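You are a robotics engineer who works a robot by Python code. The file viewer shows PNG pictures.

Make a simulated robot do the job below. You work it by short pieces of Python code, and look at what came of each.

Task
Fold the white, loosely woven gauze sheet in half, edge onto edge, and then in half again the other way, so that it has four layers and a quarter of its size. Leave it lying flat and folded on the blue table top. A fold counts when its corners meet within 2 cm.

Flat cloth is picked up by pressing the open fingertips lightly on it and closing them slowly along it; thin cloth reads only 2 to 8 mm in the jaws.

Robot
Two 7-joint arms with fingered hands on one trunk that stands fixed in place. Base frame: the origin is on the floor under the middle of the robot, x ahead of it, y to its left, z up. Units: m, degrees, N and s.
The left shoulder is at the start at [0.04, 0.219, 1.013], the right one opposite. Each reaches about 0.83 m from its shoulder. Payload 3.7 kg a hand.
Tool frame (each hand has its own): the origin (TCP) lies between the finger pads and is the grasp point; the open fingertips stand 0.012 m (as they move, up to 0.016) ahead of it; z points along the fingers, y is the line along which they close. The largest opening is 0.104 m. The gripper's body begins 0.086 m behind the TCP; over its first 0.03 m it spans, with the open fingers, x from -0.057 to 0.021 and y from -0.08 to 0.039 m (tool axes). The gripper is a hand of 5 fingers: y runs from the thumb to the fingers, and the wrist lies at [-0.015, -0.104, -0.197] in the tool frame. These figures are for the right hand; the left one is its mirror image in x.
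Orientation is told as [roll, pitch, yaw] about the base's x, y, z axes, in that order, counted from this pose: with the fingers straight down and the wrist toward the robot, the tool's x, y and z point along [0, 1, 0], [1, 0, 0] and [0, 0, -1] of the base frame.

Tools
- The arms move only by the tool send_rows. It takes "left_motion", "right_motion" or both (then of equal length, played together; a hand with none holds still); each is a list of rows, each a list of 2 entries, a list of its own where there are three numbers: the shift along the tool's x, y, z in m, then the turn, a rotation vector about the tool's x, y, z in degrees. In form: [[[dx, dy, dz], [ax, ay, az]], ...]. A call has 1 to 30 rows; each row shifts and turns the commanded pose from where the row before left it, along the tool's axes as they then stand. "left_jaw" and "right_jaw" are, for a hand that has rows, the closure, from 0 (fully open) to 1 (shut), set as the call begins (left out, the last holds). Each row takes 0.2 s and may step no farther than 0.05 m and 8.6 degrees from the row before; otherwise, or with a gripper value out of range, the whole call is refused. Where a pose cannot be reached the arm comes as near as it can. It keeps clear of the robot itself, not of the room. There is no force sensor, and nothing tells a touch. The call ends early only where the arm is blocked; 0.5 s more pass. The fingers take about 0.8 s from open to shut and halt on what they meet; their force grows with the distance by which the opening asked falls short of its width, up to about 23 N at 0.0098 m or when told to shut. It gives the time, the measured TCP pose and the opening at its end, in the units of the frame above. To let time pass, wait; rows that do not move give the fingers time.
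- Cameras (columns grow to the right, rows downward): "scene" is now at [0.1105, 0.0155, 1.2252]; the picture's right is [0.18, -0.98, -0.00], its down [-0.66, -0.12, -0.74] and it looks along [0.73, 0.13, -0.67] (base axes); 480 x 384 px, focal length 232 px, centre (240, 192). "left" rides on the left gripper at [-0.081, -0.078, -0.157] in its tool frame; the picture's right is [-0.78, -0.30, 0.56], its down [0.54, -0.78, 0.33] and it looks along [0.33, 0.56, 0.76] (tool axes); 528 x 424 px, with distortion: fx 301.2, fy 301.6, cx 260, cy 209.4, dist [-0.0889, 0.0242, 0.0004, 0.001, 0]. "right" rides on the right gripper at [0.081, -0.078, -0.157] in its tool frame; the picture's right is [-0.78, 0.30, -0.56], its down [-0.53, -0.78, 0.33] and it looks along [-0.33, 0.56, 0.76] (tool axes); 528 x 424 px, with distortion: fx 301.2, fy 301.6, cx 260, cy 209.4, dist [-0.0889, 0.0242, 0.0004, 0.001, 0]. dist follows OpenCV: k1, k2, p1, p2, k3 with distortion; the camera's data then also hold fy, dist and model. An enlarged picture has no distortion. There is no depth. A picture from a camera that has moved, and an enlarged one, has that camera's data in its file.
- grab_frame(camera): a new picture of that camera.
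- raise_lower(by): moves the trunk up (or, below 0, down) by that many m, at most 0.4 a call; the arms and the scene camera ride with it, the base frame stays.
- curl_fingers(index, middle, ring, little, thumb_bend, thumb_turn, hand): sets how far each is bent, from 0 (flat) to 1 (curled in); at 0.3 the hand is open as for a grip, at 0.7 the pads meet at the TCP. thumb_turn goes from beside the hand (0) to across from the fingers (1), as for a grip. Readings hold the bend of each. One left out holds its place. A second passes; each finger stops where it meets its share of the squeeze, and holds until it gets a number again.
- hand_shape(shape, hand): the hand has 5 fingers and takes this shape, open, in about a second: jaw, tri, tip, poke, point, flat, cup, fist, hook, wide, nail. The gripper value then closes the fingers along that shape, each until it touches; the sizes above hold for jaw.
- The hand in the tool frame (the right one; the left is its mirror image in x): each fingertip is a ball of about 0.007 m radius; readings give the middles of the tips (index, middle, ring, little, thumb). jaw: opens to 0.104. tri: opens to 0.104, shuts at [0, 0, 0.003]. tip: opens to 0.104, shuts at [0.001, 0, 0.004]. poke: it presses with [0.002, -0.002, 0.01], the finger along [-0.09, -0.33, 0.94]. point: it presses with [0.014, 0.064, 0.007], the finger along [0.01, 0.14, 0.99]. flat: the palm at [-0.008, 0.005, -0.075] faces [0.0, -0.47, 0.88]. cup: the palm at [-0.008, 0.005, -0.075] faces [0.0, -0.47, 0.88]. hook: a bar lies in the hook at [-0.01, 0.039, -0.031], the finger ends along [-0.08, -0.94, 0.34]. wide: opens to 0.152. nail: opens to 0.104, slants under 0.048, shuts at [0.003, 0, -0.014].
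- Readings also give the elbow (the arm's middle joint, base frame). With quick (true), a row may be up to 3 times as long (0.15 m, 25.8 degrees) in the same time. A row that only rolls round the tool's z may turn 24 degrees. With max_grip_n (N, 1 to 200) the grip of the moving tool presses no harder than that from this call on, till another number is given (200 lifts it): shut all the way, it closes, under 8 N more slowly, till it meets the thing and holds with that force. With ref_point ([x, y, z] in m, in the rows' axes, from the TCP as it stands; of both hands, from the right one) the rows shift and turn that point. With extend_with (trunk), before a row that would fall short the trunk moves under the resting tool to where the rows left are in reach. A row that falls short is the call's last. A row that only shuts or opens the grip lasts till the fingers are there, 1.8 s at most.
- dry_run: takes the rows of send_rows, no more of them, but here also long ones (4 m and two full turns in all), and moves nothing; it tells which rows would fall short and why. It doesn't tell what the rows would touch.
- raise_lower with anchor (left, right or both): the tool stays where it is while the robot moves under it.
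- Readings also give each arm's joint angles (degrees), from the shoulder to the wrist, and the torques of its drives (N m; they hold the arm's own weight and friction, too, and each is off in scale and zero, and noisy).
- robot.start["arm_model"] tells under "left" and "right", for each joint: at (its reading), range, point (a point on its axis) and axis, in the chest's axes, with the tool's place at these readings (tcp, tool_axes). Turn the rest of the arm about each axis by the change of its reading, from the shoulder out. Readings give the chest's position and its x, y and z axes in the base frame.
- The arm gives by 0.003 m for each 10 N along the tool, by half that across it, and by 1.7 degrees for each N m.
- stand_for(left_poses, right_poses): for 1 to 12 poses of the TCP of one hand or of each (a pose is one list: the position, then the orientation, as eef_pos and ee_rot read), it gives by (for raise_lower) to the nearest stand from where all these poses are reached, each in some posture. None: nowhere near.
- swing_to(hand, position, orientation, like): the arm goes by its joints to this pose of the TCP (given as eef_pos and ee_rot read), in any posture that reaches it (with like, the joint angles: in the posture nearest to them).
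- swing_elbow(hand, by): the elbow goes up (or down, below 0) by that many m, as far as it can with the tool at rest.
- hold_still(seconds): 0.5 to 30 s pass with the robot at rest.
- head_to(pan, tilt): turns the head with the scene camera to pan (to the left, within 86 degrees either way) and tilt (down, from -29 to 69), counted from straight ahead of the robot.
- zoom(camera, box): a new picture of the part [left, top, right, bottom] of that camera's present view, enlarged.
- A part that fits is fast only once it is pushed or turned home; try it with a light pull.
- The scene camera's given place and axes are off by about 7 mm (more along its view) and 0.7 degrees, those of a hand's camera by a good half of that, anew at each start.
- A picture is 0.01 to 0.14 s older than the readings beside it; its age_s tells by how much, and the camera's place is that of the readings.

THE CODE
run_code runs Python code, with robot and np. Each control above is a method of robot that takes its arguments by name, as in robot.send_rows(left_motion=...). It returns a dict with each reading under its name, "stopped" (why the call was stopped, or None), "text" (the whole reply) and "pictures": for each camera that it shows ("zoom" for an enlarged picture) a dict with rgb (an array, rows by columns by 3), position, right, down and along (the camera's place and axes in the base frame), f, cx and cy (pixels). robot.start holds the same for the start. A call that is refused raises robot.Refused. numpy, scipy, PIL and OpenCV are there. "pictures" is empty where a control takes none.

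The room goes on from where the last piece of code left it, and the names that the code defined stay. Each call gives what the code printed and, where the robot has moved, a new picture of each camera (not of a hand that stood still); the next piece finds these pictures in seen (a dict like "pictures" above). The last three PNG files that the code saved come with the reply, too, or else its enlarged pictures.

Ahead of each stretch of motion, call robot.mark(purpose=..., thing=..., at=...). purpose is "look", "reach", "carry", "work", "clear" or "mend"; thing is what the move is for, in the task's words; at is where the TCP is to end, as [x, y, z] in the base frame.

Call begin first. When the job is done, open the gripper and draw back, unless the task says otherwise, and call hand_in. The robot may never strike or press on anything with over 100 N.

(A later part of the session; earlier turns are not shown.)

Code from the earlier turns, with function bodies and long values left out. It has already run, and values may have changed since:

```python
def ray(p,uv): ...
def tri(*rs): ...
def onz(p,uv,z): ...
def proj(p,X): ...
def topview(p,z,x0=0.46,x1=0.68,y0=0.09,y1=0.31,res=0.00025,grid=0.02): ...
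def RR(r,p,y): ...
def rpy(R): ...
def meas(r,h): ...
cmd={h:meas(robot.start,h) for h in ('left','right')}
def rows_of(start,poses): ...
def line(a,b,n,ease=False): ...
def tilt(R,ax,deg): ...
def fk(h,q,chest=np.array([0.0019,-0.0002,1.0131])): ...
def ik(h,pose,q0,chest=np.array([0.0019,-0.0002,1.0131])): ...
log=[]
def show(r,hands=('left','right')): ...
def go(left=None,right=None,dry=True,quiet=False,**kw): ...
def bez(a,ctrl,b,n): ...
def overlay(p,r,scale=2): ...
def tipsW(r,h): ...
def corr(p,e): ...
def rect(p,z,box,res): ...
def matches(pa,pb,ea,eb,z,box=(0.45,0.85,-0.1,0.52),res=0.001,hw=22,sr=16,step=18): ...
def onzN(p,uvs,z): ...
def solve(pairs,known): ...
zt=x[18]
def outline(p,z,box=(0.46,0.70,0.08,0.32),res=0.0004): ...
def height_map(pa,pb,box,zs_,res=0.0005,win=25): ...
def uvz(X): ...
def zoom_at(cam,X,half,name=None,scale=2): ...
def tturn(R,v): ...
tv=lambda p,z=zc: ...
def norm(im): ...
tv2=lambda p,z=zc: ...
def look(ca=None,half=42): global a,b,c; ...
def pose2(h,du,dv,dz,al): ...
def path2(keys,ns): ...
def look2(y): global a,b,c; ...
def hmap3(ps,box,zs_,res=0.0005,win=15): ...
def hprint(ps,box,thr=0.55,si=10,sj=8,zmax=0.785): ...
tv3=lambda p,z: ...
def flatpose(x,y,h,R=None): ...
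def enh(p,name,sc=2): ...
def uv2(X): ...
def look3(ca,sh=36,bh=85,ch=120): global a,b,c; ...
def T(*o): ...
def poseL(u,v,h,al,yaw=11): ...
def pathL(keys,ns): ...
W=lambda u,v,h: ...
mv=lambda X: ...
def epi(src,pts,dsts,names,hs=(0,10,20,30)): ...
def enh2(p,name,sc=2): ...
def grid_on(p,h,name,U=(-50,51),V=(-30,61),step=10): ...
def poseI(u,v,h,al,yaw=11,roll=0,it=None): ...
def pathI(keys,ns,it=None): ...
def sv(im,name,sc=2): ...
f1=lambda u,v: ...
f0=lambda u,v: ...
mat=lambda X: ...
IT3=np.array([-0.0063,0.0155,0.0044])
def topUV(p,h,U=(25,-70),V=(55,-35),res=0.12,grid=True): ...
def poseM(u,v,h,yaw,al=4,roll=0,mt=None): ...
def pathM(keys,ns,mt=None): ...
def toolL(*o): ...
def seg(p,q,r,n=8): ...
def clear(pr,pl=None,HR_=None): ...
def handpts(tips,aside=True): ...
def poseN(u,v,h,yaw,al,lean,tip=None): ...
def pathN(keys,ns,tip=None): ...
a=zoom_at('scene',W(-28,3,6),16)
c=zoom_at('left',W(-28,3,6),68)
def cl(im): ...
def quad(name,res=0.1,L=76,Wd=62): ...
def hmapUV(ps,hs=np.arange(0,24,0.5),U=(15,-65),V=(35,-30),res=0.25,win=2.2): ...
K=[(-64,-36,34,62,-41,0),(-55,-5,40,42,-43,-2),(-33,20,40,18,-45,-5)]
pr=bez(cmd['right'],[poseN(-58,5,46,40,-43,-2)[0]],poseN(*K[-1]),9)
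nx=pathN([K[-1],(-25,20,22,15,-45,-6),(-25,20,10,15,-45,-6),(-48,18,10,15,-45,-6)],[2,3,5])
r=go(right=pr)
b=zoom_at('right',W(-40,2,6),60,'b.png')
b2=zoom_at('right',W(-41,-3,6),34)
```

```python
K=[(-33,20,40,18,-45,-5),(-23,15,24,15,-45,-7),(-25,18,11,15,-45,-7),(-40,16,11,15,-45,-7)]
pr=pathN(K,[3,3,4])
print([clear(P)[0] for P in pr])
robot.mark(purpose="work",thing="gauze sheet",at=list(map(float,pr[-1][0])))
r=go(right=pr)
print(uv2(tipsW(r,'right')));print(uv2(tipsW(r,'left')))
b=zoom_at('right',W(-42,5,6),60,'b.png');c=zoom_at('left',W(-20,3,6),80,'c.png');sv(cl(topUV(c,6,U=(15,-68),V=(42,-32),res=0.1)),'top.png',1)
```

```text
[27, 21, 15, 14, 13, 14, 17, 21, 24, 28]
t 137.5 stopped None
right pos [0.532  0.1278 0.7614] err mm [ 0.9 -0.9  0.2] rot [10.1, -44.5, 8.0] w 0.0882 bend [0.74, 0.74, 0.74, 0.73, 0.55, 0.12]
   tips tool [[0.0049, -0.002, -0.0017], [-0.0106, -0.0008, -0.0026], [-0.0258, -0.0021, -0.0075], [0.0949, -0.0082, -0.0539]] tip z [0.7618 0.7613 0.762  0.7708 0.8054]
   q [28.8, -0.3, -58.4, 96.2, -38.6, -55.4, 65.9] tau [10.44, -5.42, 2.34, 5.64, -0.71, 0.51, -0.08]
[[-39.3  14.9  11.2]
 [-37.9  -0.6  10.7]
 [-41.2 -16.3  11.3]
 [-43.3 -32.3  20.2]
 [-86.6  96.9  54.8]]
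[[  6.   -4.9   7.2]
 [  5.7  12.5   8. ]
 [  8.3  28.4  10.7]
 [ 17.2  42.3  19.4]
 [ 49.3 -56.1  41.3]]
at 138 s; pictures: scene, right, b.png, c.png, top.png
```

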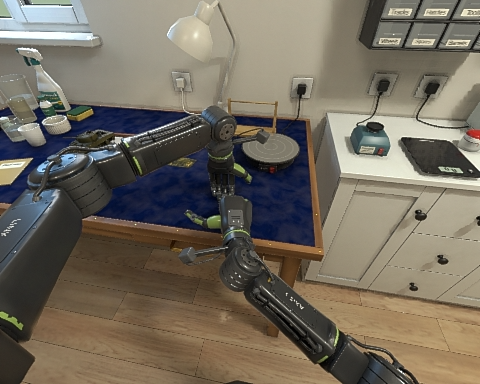

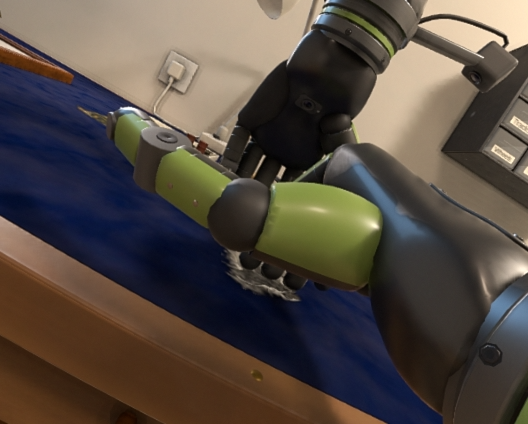

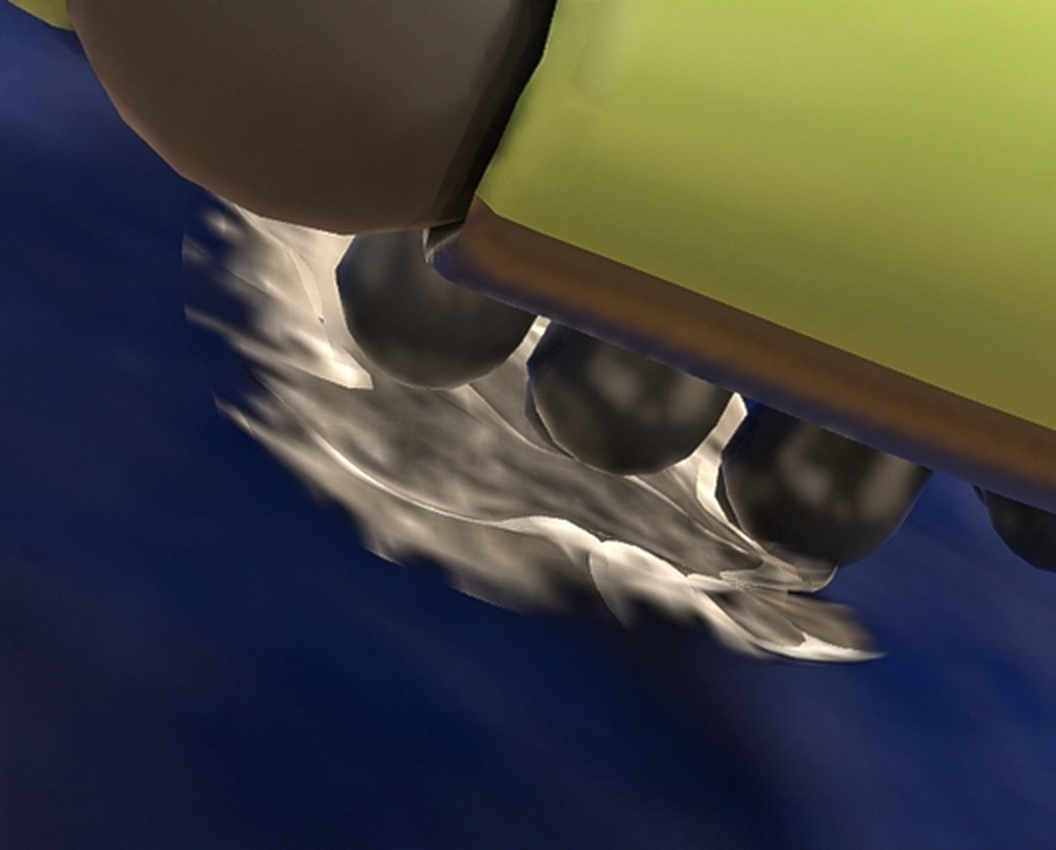

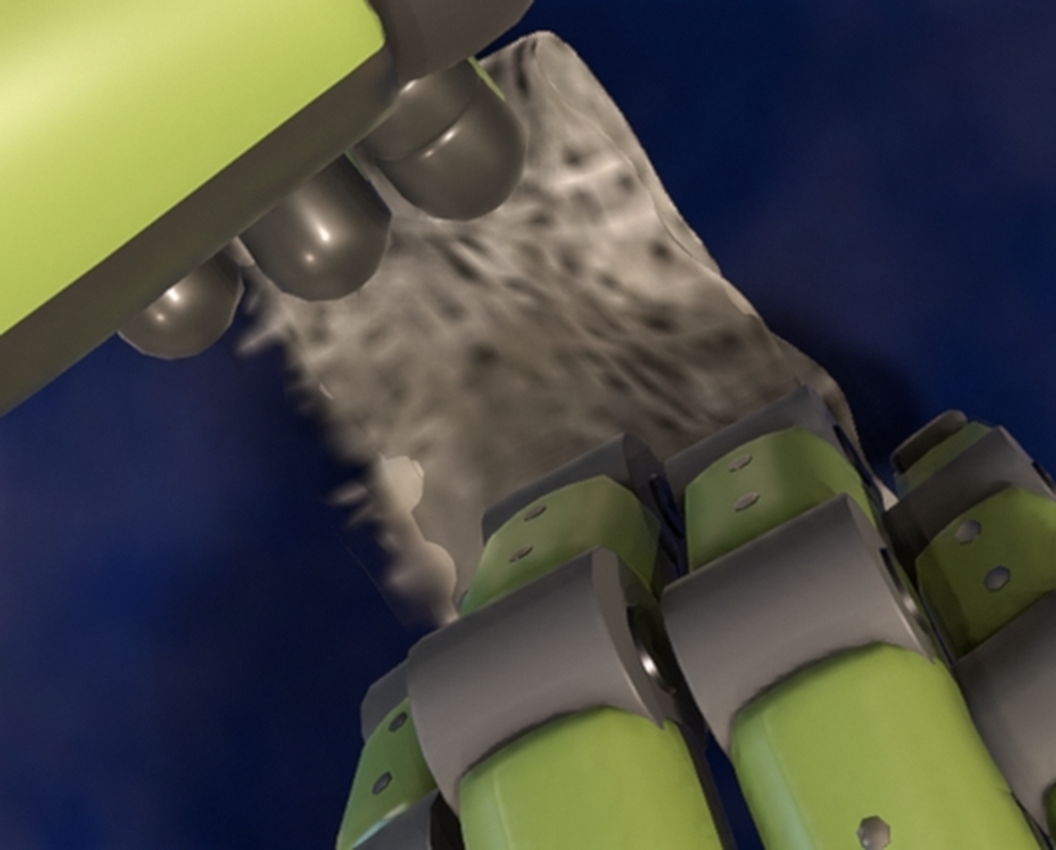

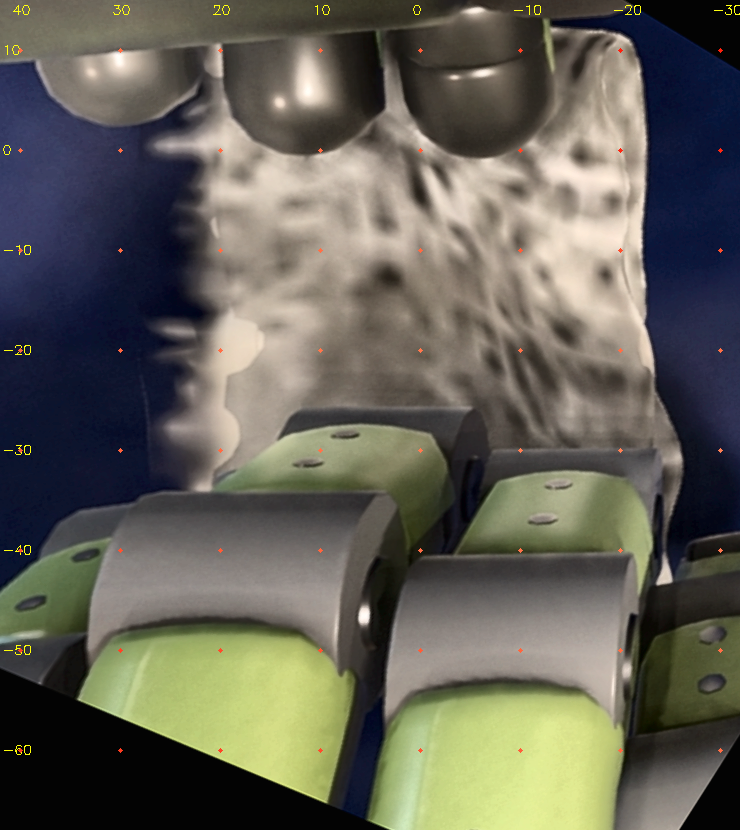

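```python
tR=np.array(log[-1]['right_fingertips'])[:4];HR=handpts(tR)
K=[(-40,16,11,15,-45,-7),(-34,18,18,15,-45,-6.5),(-21,19,18,15,-46,-6),(-17,19,12,15,-46,-6),(-17,19,7.5,15,-46,-6),(-33,18,7.5,15,-46,-6)]
pr=pathN(K,[2,2,2,2,5])
pl=line(cmd['left'],poseI(4.5,-6,5,30,it=IT3),4);pl+=[pl[-1]]*(len(pr)-4)
print([clear(P)[0] for P in pr]);print(clear(pr[6]))
assert min(clear(P)[0] for P in pr)>3
robot.mark(purpose="work",thing="gauze sheet",at=list(map(float,pr[-1][0])))
r=go(pl,pr)
print(uv2(tipsW(r,'right')));print(uv2(tipsW(r,'left')))
b=zoom_at('right',W(-42,5,6),60,'b.png');c=zoom_at('left',W(-20,3,6),80,'c.png');sv(cl(topUV(c,6,U=(15,-68),V=(42,-32),res=0.1)),'top.png',1)
```

```text
[25, 23, 17, 11, 8, 5, 5, 5, 8, 11, 14, 18, 21]
(5, [-16.0, 4.0, 10.0], [6.0, 12.0, 8.0])
t 140.6 stopped None
left pos [0.5623 0.1253 0.7702] err mm [-0.6  1.6  3. ] rot [0.0, 30.1, 11.2] w 0.0596 bend [0.64, 0.64, 0.63, 0.62, 0.91, 0.12]
   tips tool [[-0.0061, 0.0159, 0.0043], [0.0115, 0.0154, 0.004], [0.0272, 0.0162, 0.0001], [-0.0572, 0.0349, -0.0473]] tip z [0.7585 0.759  0.762  0.7706 0.7936]
   q [83.5, 23.0, -81.7, 66.5, 76.4, -88.8, 53.9] tau [13.81, -0.83, 2.76, 1.28, -0.32, -0.11, -0.08]
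right pos [0.5409 0.132  0.7591] err mm [ 3.3 -0.   1.2] rot [8.5, -45.9, 8.9] w 0.0883 bend [0.74, 0.73, 0.74, 0.73, 0.55, 0.12]
   tips tool [[0.0058, -0.0013, -0.0019], [-0.0102, 0.0017, -0.0021], [-0.0262, -0.0014, -0.0068], [0.0949, -0.0082, -0.0539]] tip z [0.7601 0.7607 0.7601 0.7692 0.8001]
   q [32.0, 0.5, -61.8, 93.4, -39.8, -55.8, 70.1] tau [8.98, -4.62, 1.8, 4.53, -0.29, 0.05, -0.11]
[[-29.4  18.2   9.4]
 [-26.4   2.2  10.1]
 [-30.8 -14.1   9.5]
 [-34.2 -29.6  18.6]
 [-77.7 100.5  49.4]]
[[  4.6  -4.1   7.9]
 [  4.2  13.5   8.4]
 [  6.8  29.2  11.4]
 [ 15.7  43.2  20. ]
 [ 47.1 -55.   43. ]]
at 141 s; pictures: scene, right, b.png, c.png, top.png
```

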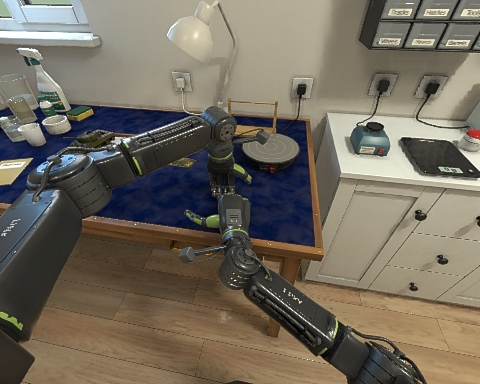

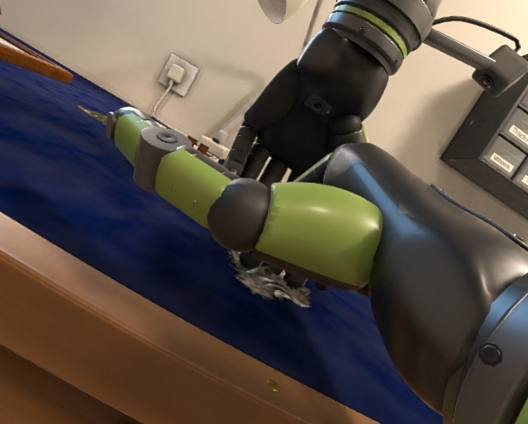

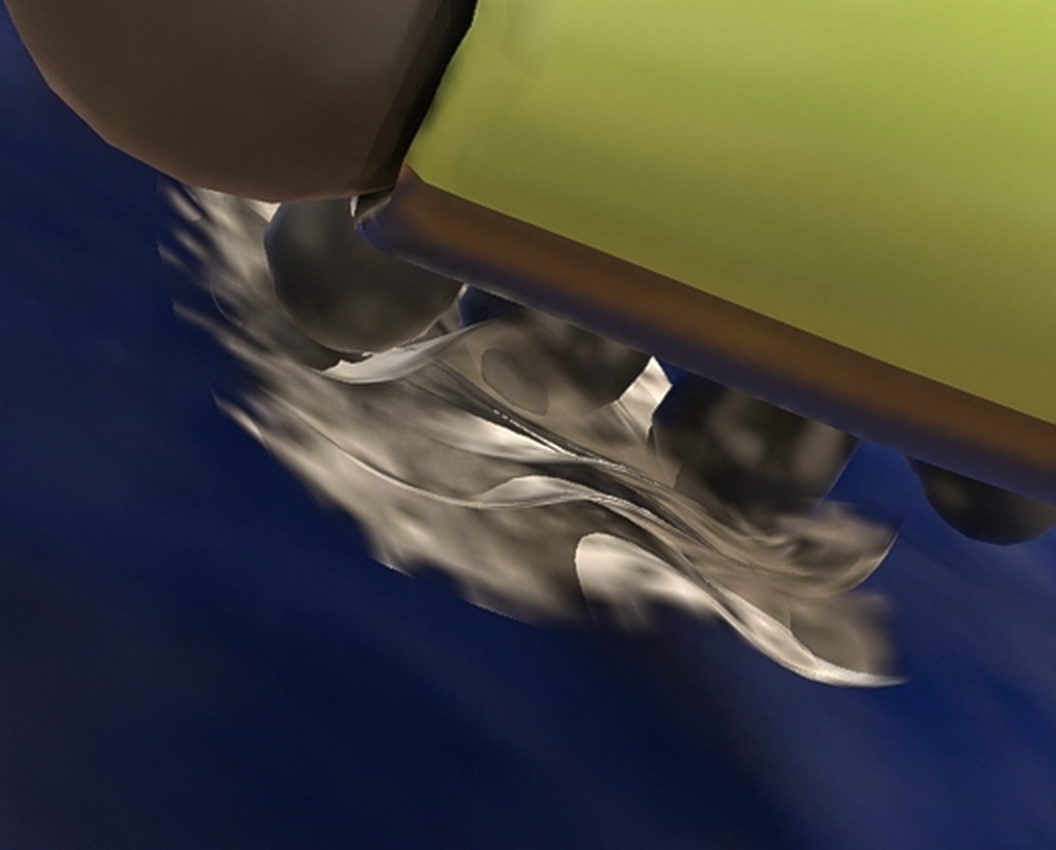

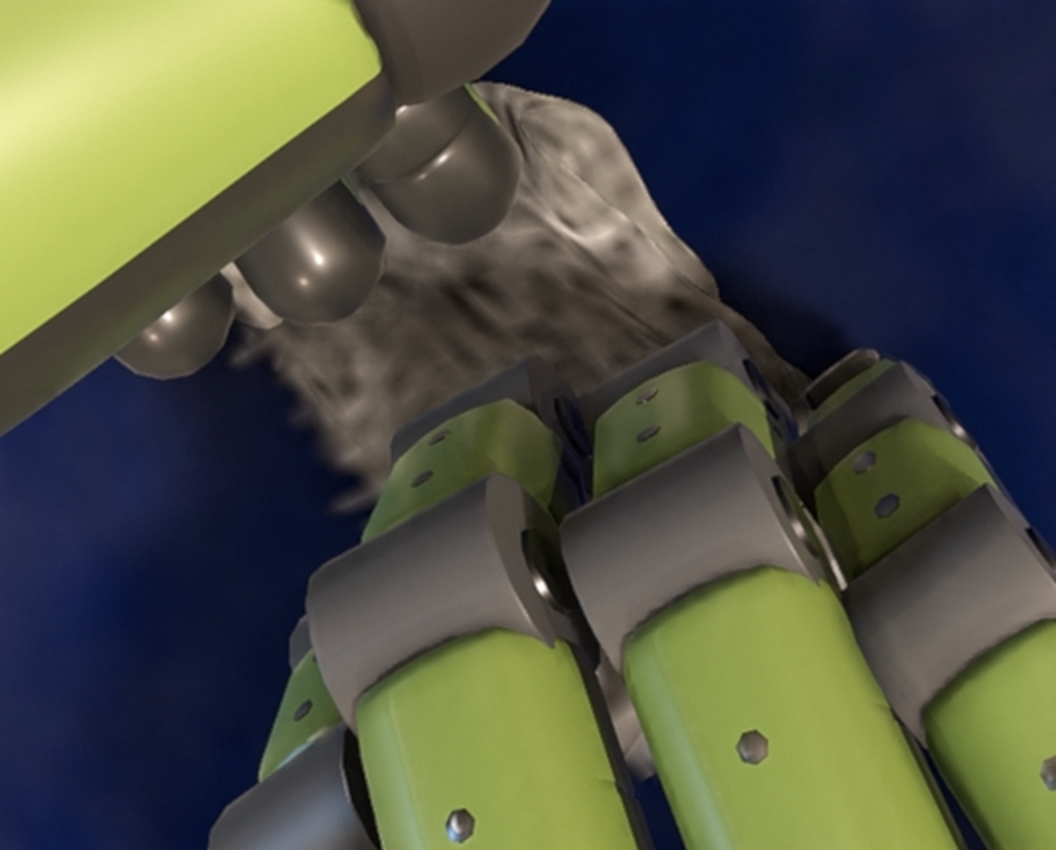

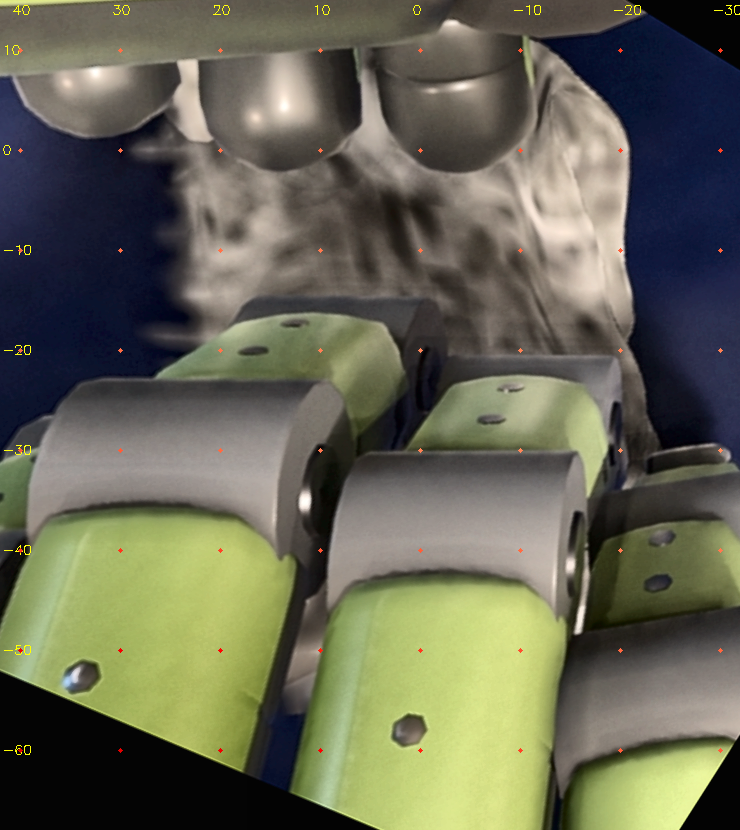

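```python
b=zoom_at('right',W(-44,8,6),48);enh(b,'b.png');
bb=dict(b);bb['rgb']=(np.clip((b['rgb']/255.)**0.7*1.15,0,1)*255).astype(np.uint8);grid_on(bb,5,'d.png',U=(-60,-19),V=(-30,41));print(uv2(b['position']))
a=zoom_at('scene',W(-25,15,6),25,'a.png')
```

```text
[[-198.7   72.7   65.3]]
at 141 s; pictures: b.png, d.png, a.png
```

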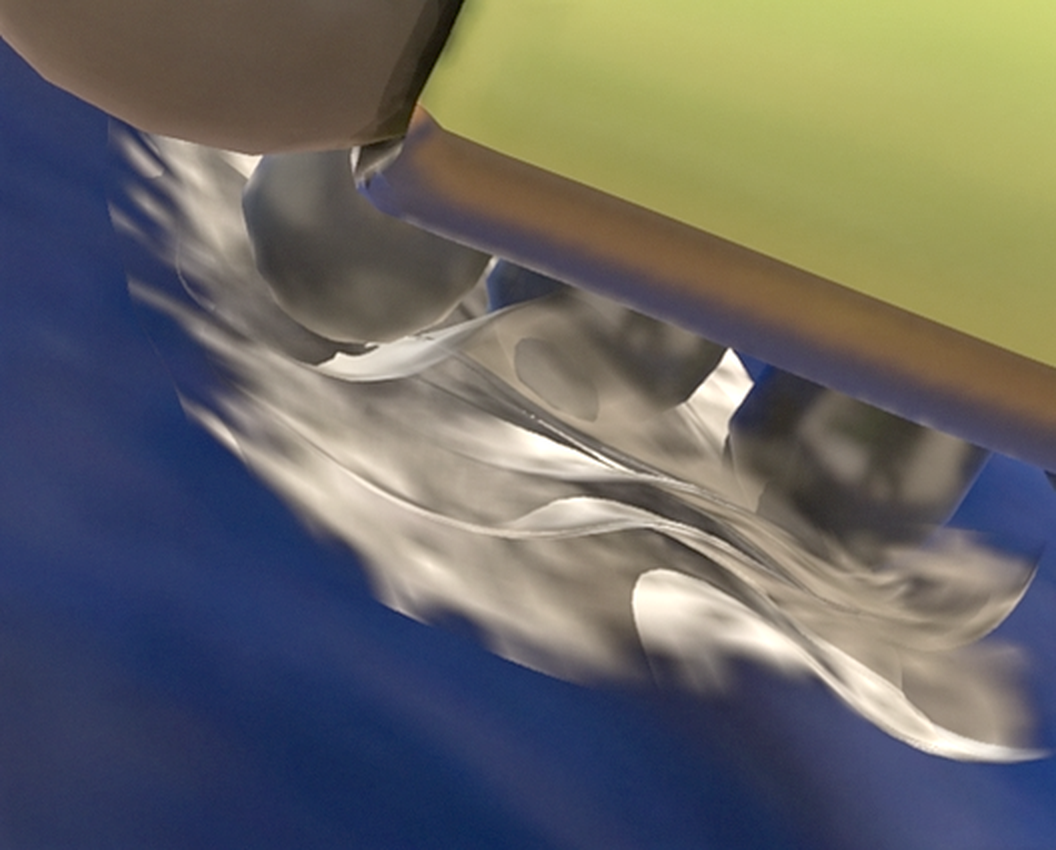

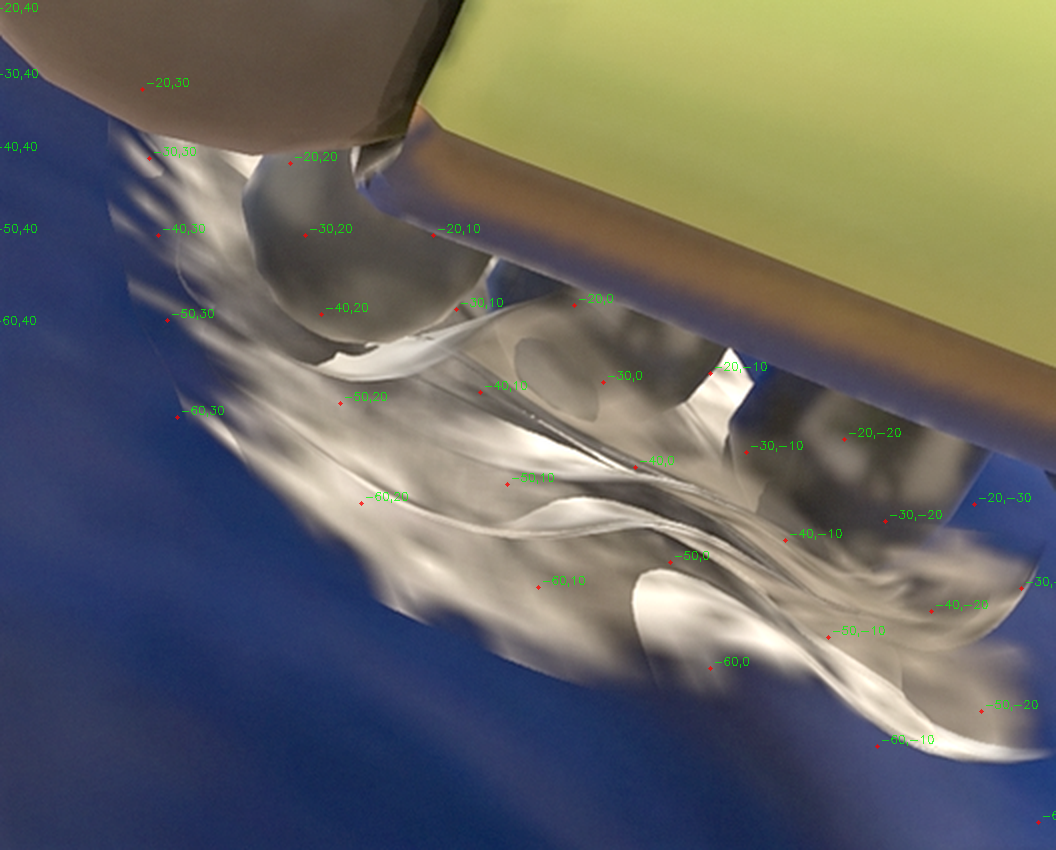

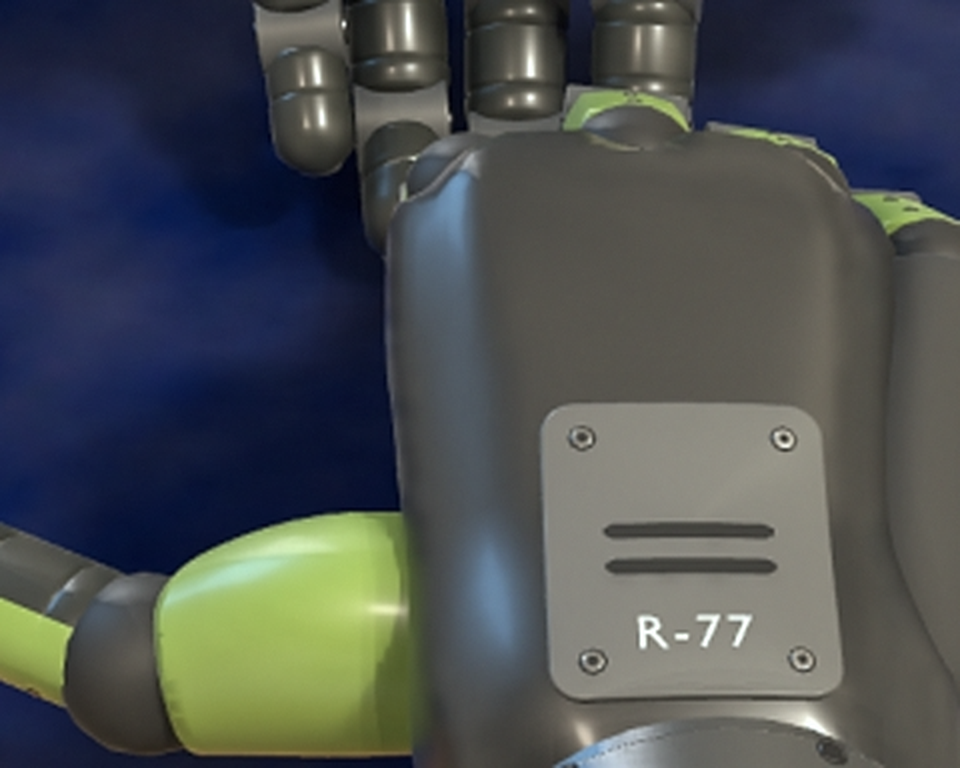

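```python
K=[(-33,18,7.5,15,-46,-6),(-35,18,9.0,15,-46,-5.5),(-44,18,9.2,15,-46,-5.5)]
pr=pathN(K,[2,3])
robot.mark(purpose="work",thing="gauze sheet",at=list(map(float,pr[-1][0])))
r=go(right=pr)
print(uv2(tipsW(r,'right')));print(uv2(tipsW(r,'left')))
b=zoom_at('right',W(-46,8,6),50);bb=dict(b);bb['rgb']=(np.clip((b['rgb']/255.)**0.7*1.15,0,1)*255).astype(np.uint8);grid_on(bb,4,'d.png',U=(-60,-19),V=(-30,41))
c=zoom_at('left',W(-18,3,6),80,'c.png');sv(cl(topUV(c,5,U=(18,-60),V=(42,-32),res=0.1)),'top.png',1)
```

```text
t 141.9 stopped None
right pos [0.5291 0.13   0.7585] err mm [ 2.3  0.1 -1.1] rot [7.6, -45.8, 9.4] w 0.0883 bend [0.74, 0.73, 0.74, 0.73, 0.55, 0.12]
   tips tool [[0.0058, -0.0013, -0.0019], [-0.0107, 0.0014, -0.0027], [-0.0262, -0.0014, -0.0068], [0.0949, -0.0082, -0.0539]] tip z [0.7594 0.7604 0.7598 0.7691 0.7986]
   q [30.9, 1.0, -62.2, 95.6, -40.2, -57.4, 68.9] tau [9.37, -4.89, 2.26, 5.25, -0.67, 0.29, -0.11]
[[-41.4  18.5   8.8]
 [-39.    2.    9.8]
 [-42.8 -13.8   9.2]
 [-46.2 -29.2  18.5]
 [-89.3 101.3  48. ]]
[[  4.7  -4.1   7.9]
 [  4.3  13.5   8.4]
 [  6.9  29.2  11.4]
 [ 15.8  43.1  20. ]
 [ 47.7 -54.8  42.8]]
at 142 s; pictures: scene, right, d.png, c.png, top.png
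```

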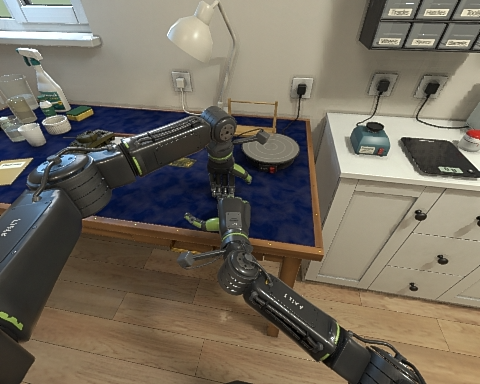

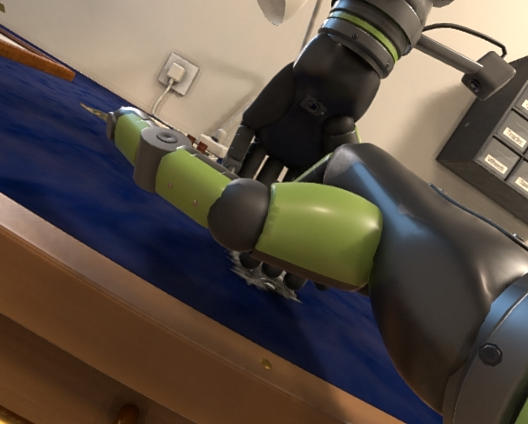

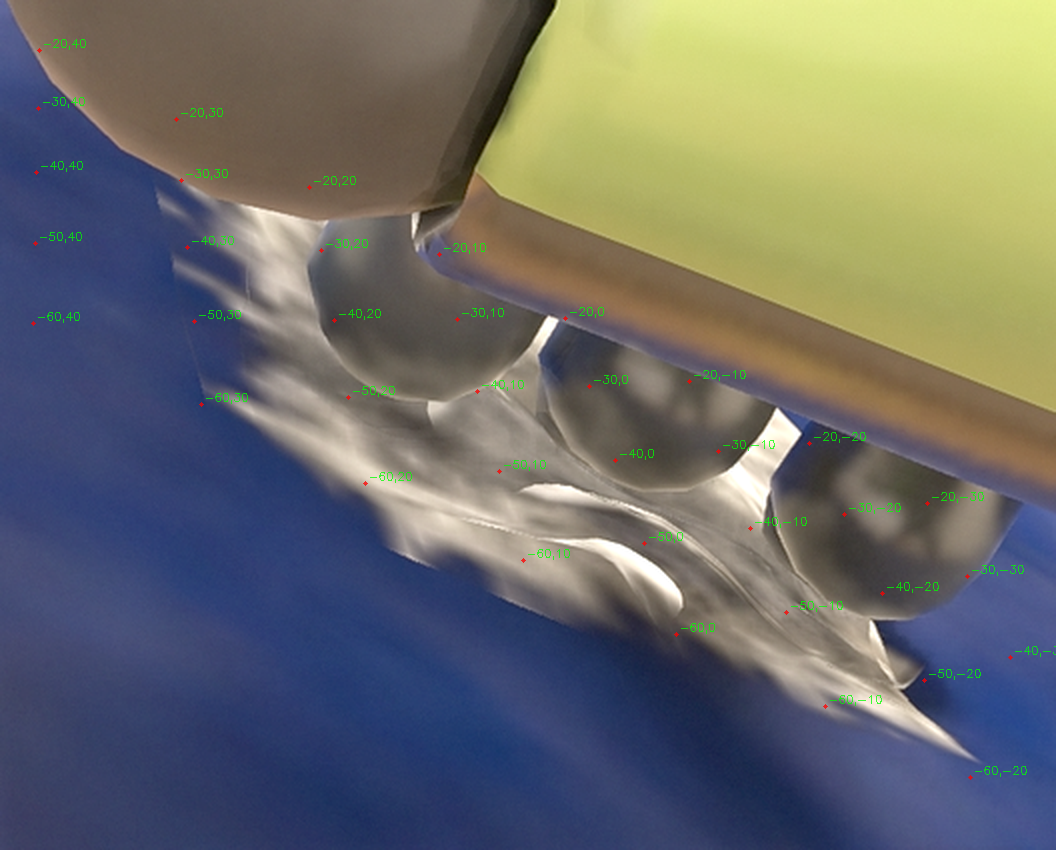

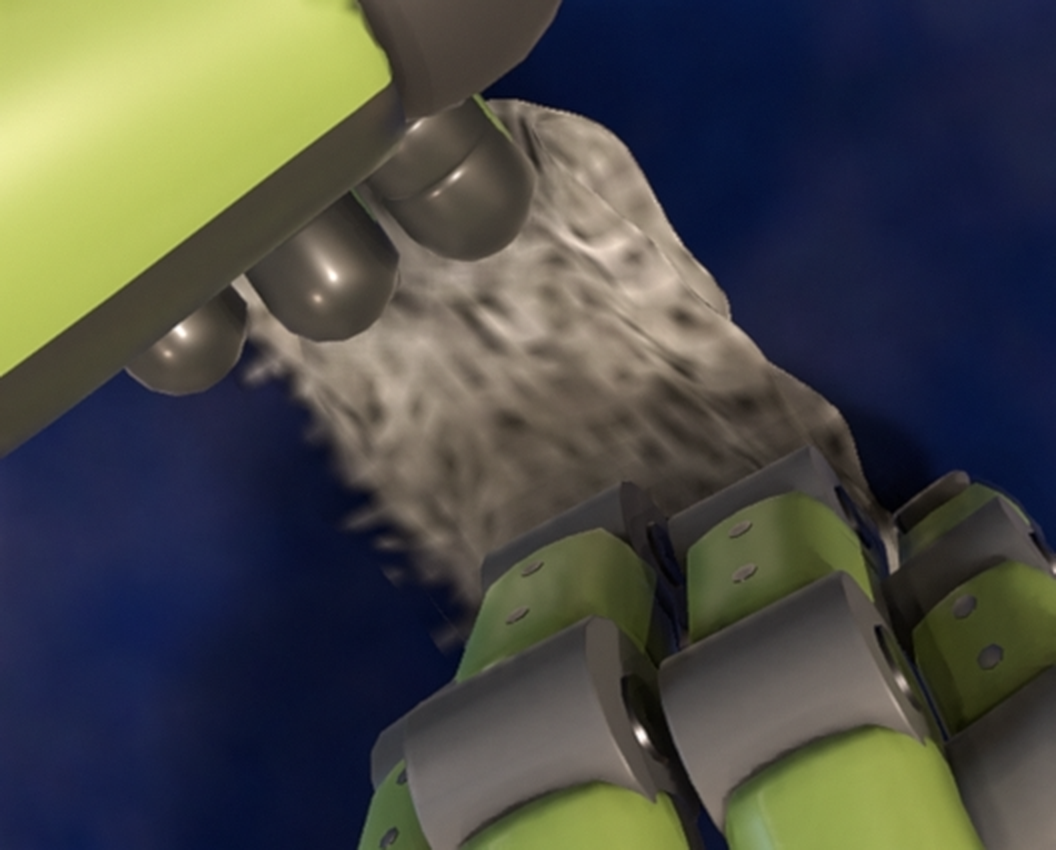

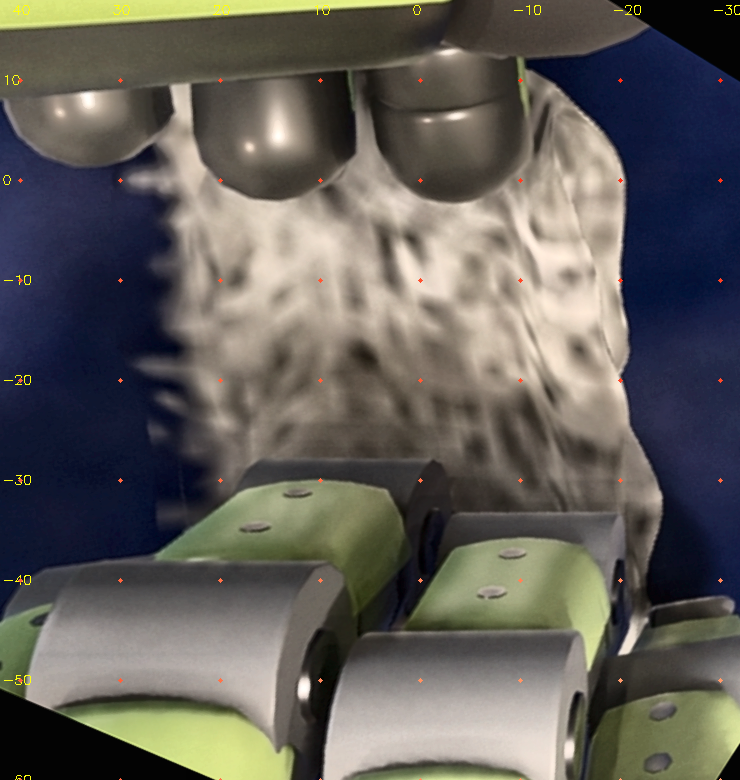

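```python
pr=pathN([(-44,18,9.2,15,-46,-5.5),(-42,18,13,15,-46,-5.5),(-42,18,22,15,-46,-5.5),(-46,14,44,15,-46,-5.5)],[2,2,3])
pl=pathI([(4.5,-6,5,30),(5,-6,6,30),(5.5,-6,15,30),(20,-2,36,30)],[2,2,3],it=IT3)
print([clear(P,Q)[0] for P,Q in zip(pr,pl)])
robot.mark(purpose="clear",thing="gauze sheet",at=list(map(float,pr[-1][0])))
r=go(pl,pr)
b=zoom_at('right',W(-28,3,5),70,'b.png')
c=zoom_at('left',W(-22,3,5),76,'c.png');sv(np.hstack([cl(topUV(c,5,U=(18,-66),V=(38,-32),res=0.1)),cl(topUV(b,5,U=(18,-66),V=(38,-32),res=0.1))]),'top.png',1)
```

```text
[30, 29, 29, 30, 36, 42, 48]
t 144.4 stopped None
left pos [0.5771 0.1316 0.7995] err mm [-0.3  1.   1.3] rot [0.1, 30.2, 11.1] w 0.0592 bend [0.63, 0.63, 0.63, 0.62, 0.91, 0.12]
   tips tool [[-0.0062, 0.016, 0.0048], [0.0109, 0.0156, 0.0046], [0.0272, 0.0162, 0.0001], [-0.0569, 0.0355, -0.0475]] tip z [0.7873 0.7877 0.7913 0.7999 0.8226]
   q [86.5, 21.3, -80.4, 61.2, 77.6, -91.3, 50.0] tau [15.05, -0.39, 3.2, 1.28, -0.27, 0.0, -0.04]
right pos [0.528  0.1243 0.7922] err mm [ 2.4 -1.3 -2.2] rot [7.8, -45.9, 9.4] w 0.0882 bend [0.74, 0.74, 0.74, 0.73, 0.55, 0.12]
   tips tool [[0.005, -0.002, -0.002], [-0.0117, -0.0014, -0.0029], [-0.0258, -0.0022, -0.0072], [0.0949, -0.0082, -0.0539]] tip z [0.7926 0.7921 0.7931 0.8027 0.8324]
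   q [33.4, 1.2, -61.4, 100.5, -35.4, -61.8, 64.2] tau [10.77, -5.13, 2.94, 5.17, -0.83, 0.63, -0.07]
at 144 s; pictures: scene, right, left, b.png, c.png, top.png
```

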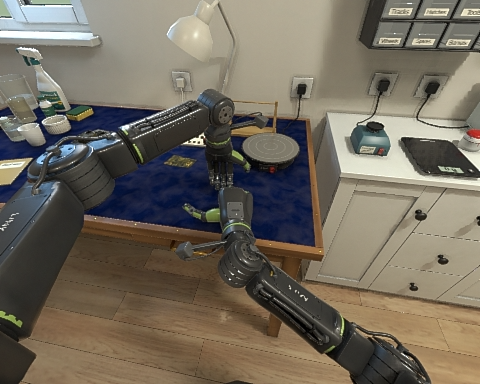

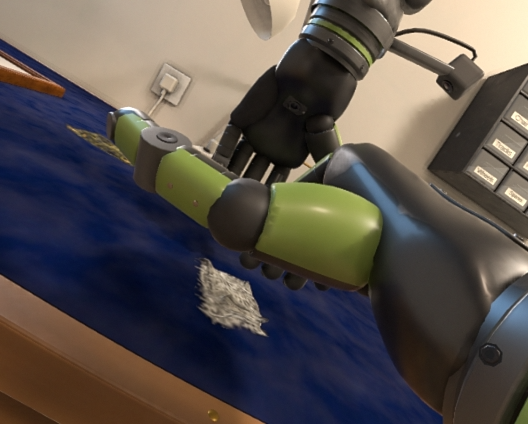

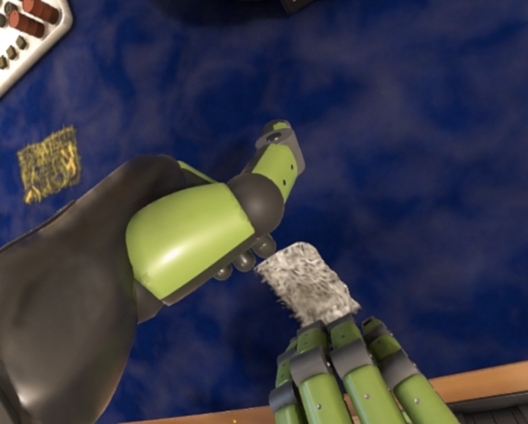

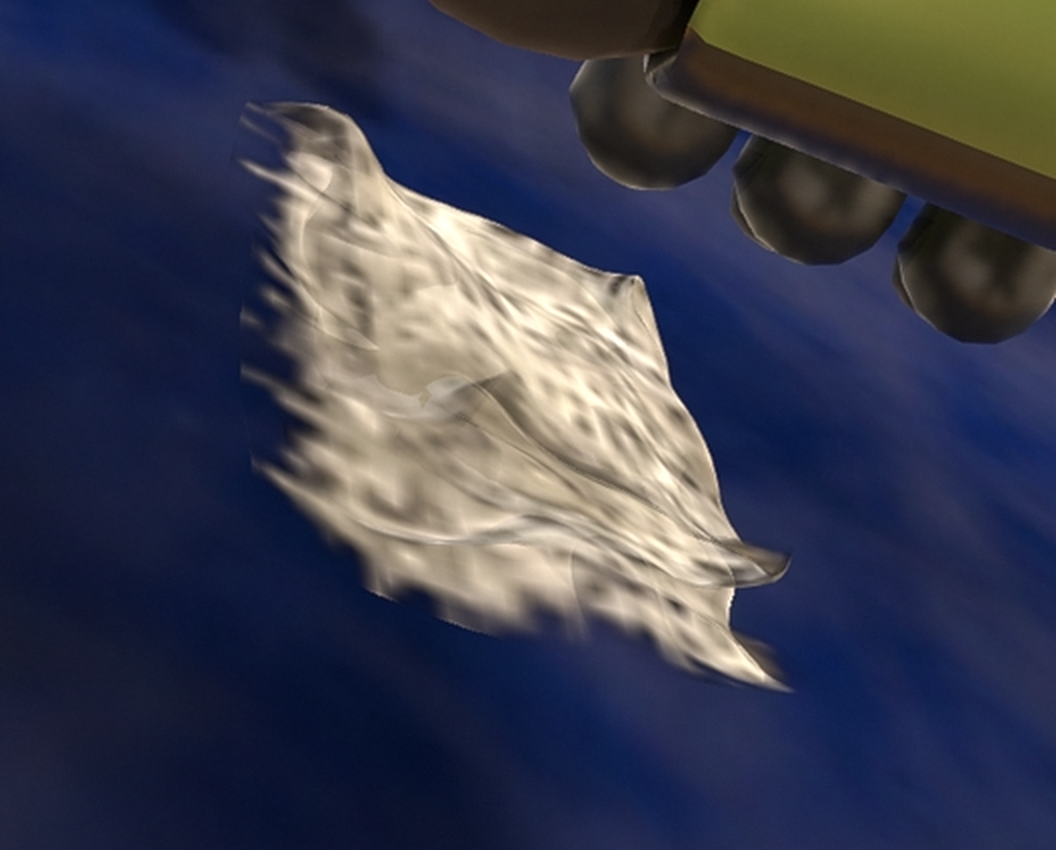

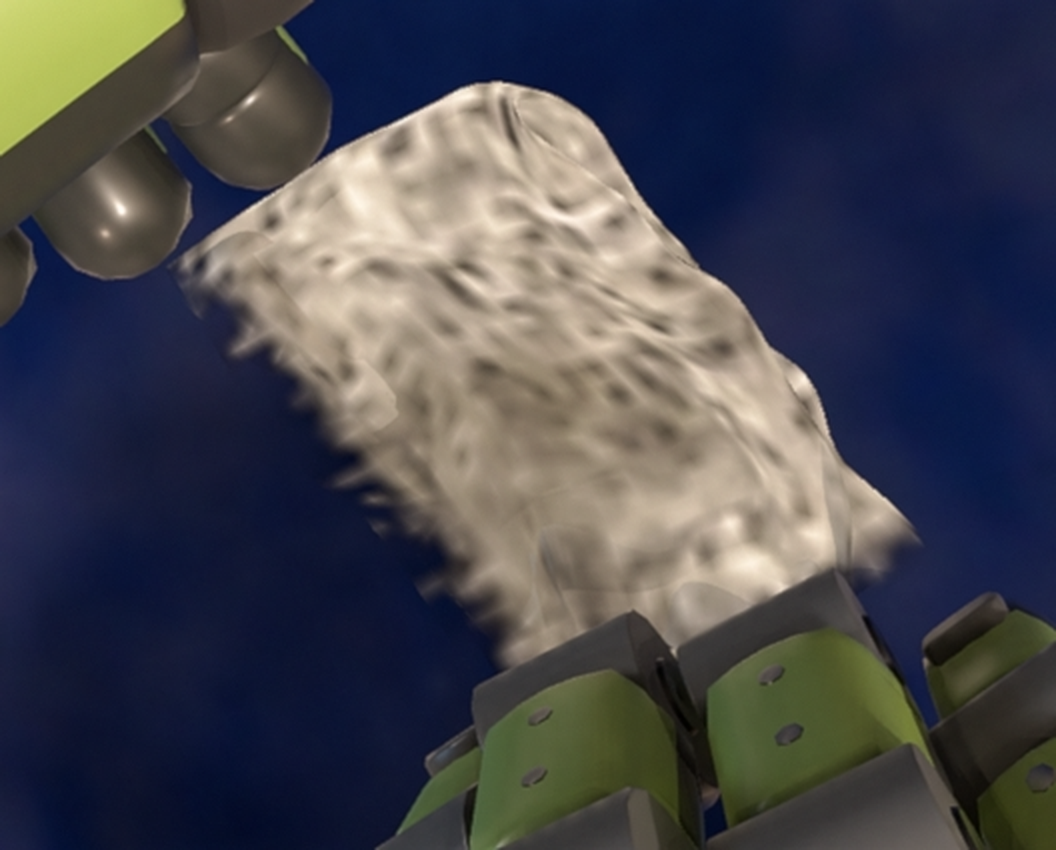

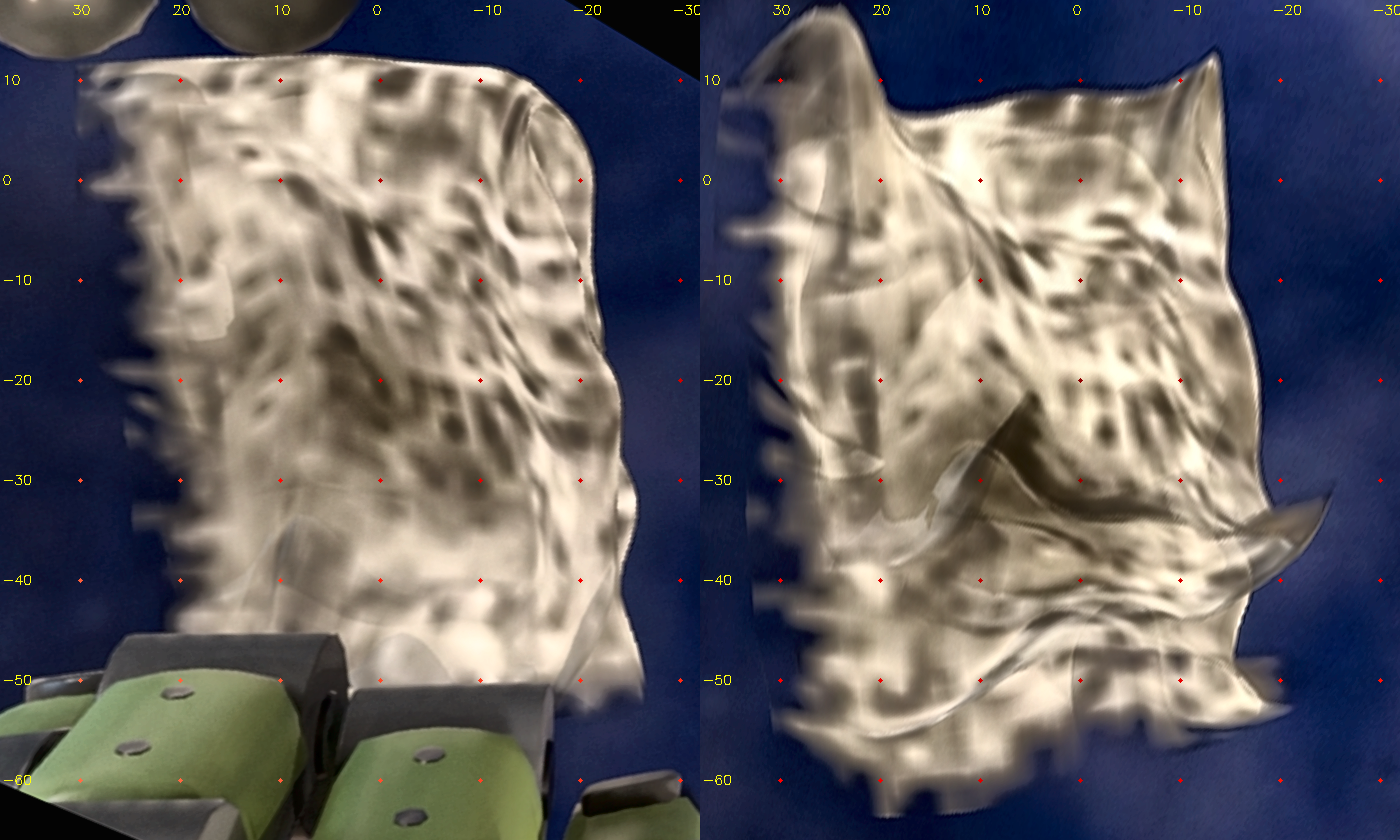

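```python
b1=zoom_at('right',W(-44,14,5),30);enh2(b1,'b.png');grid_on(b1,5,'d.png',U=(-60,-19),V=(-10,41),step=5);bR=b;cL=c
c1=zoom_at('left',W(-36,12,5),38);enh2(c1,'c.png')
```

```text
at 144 s; pictures: b.png, d.png, c.png
```

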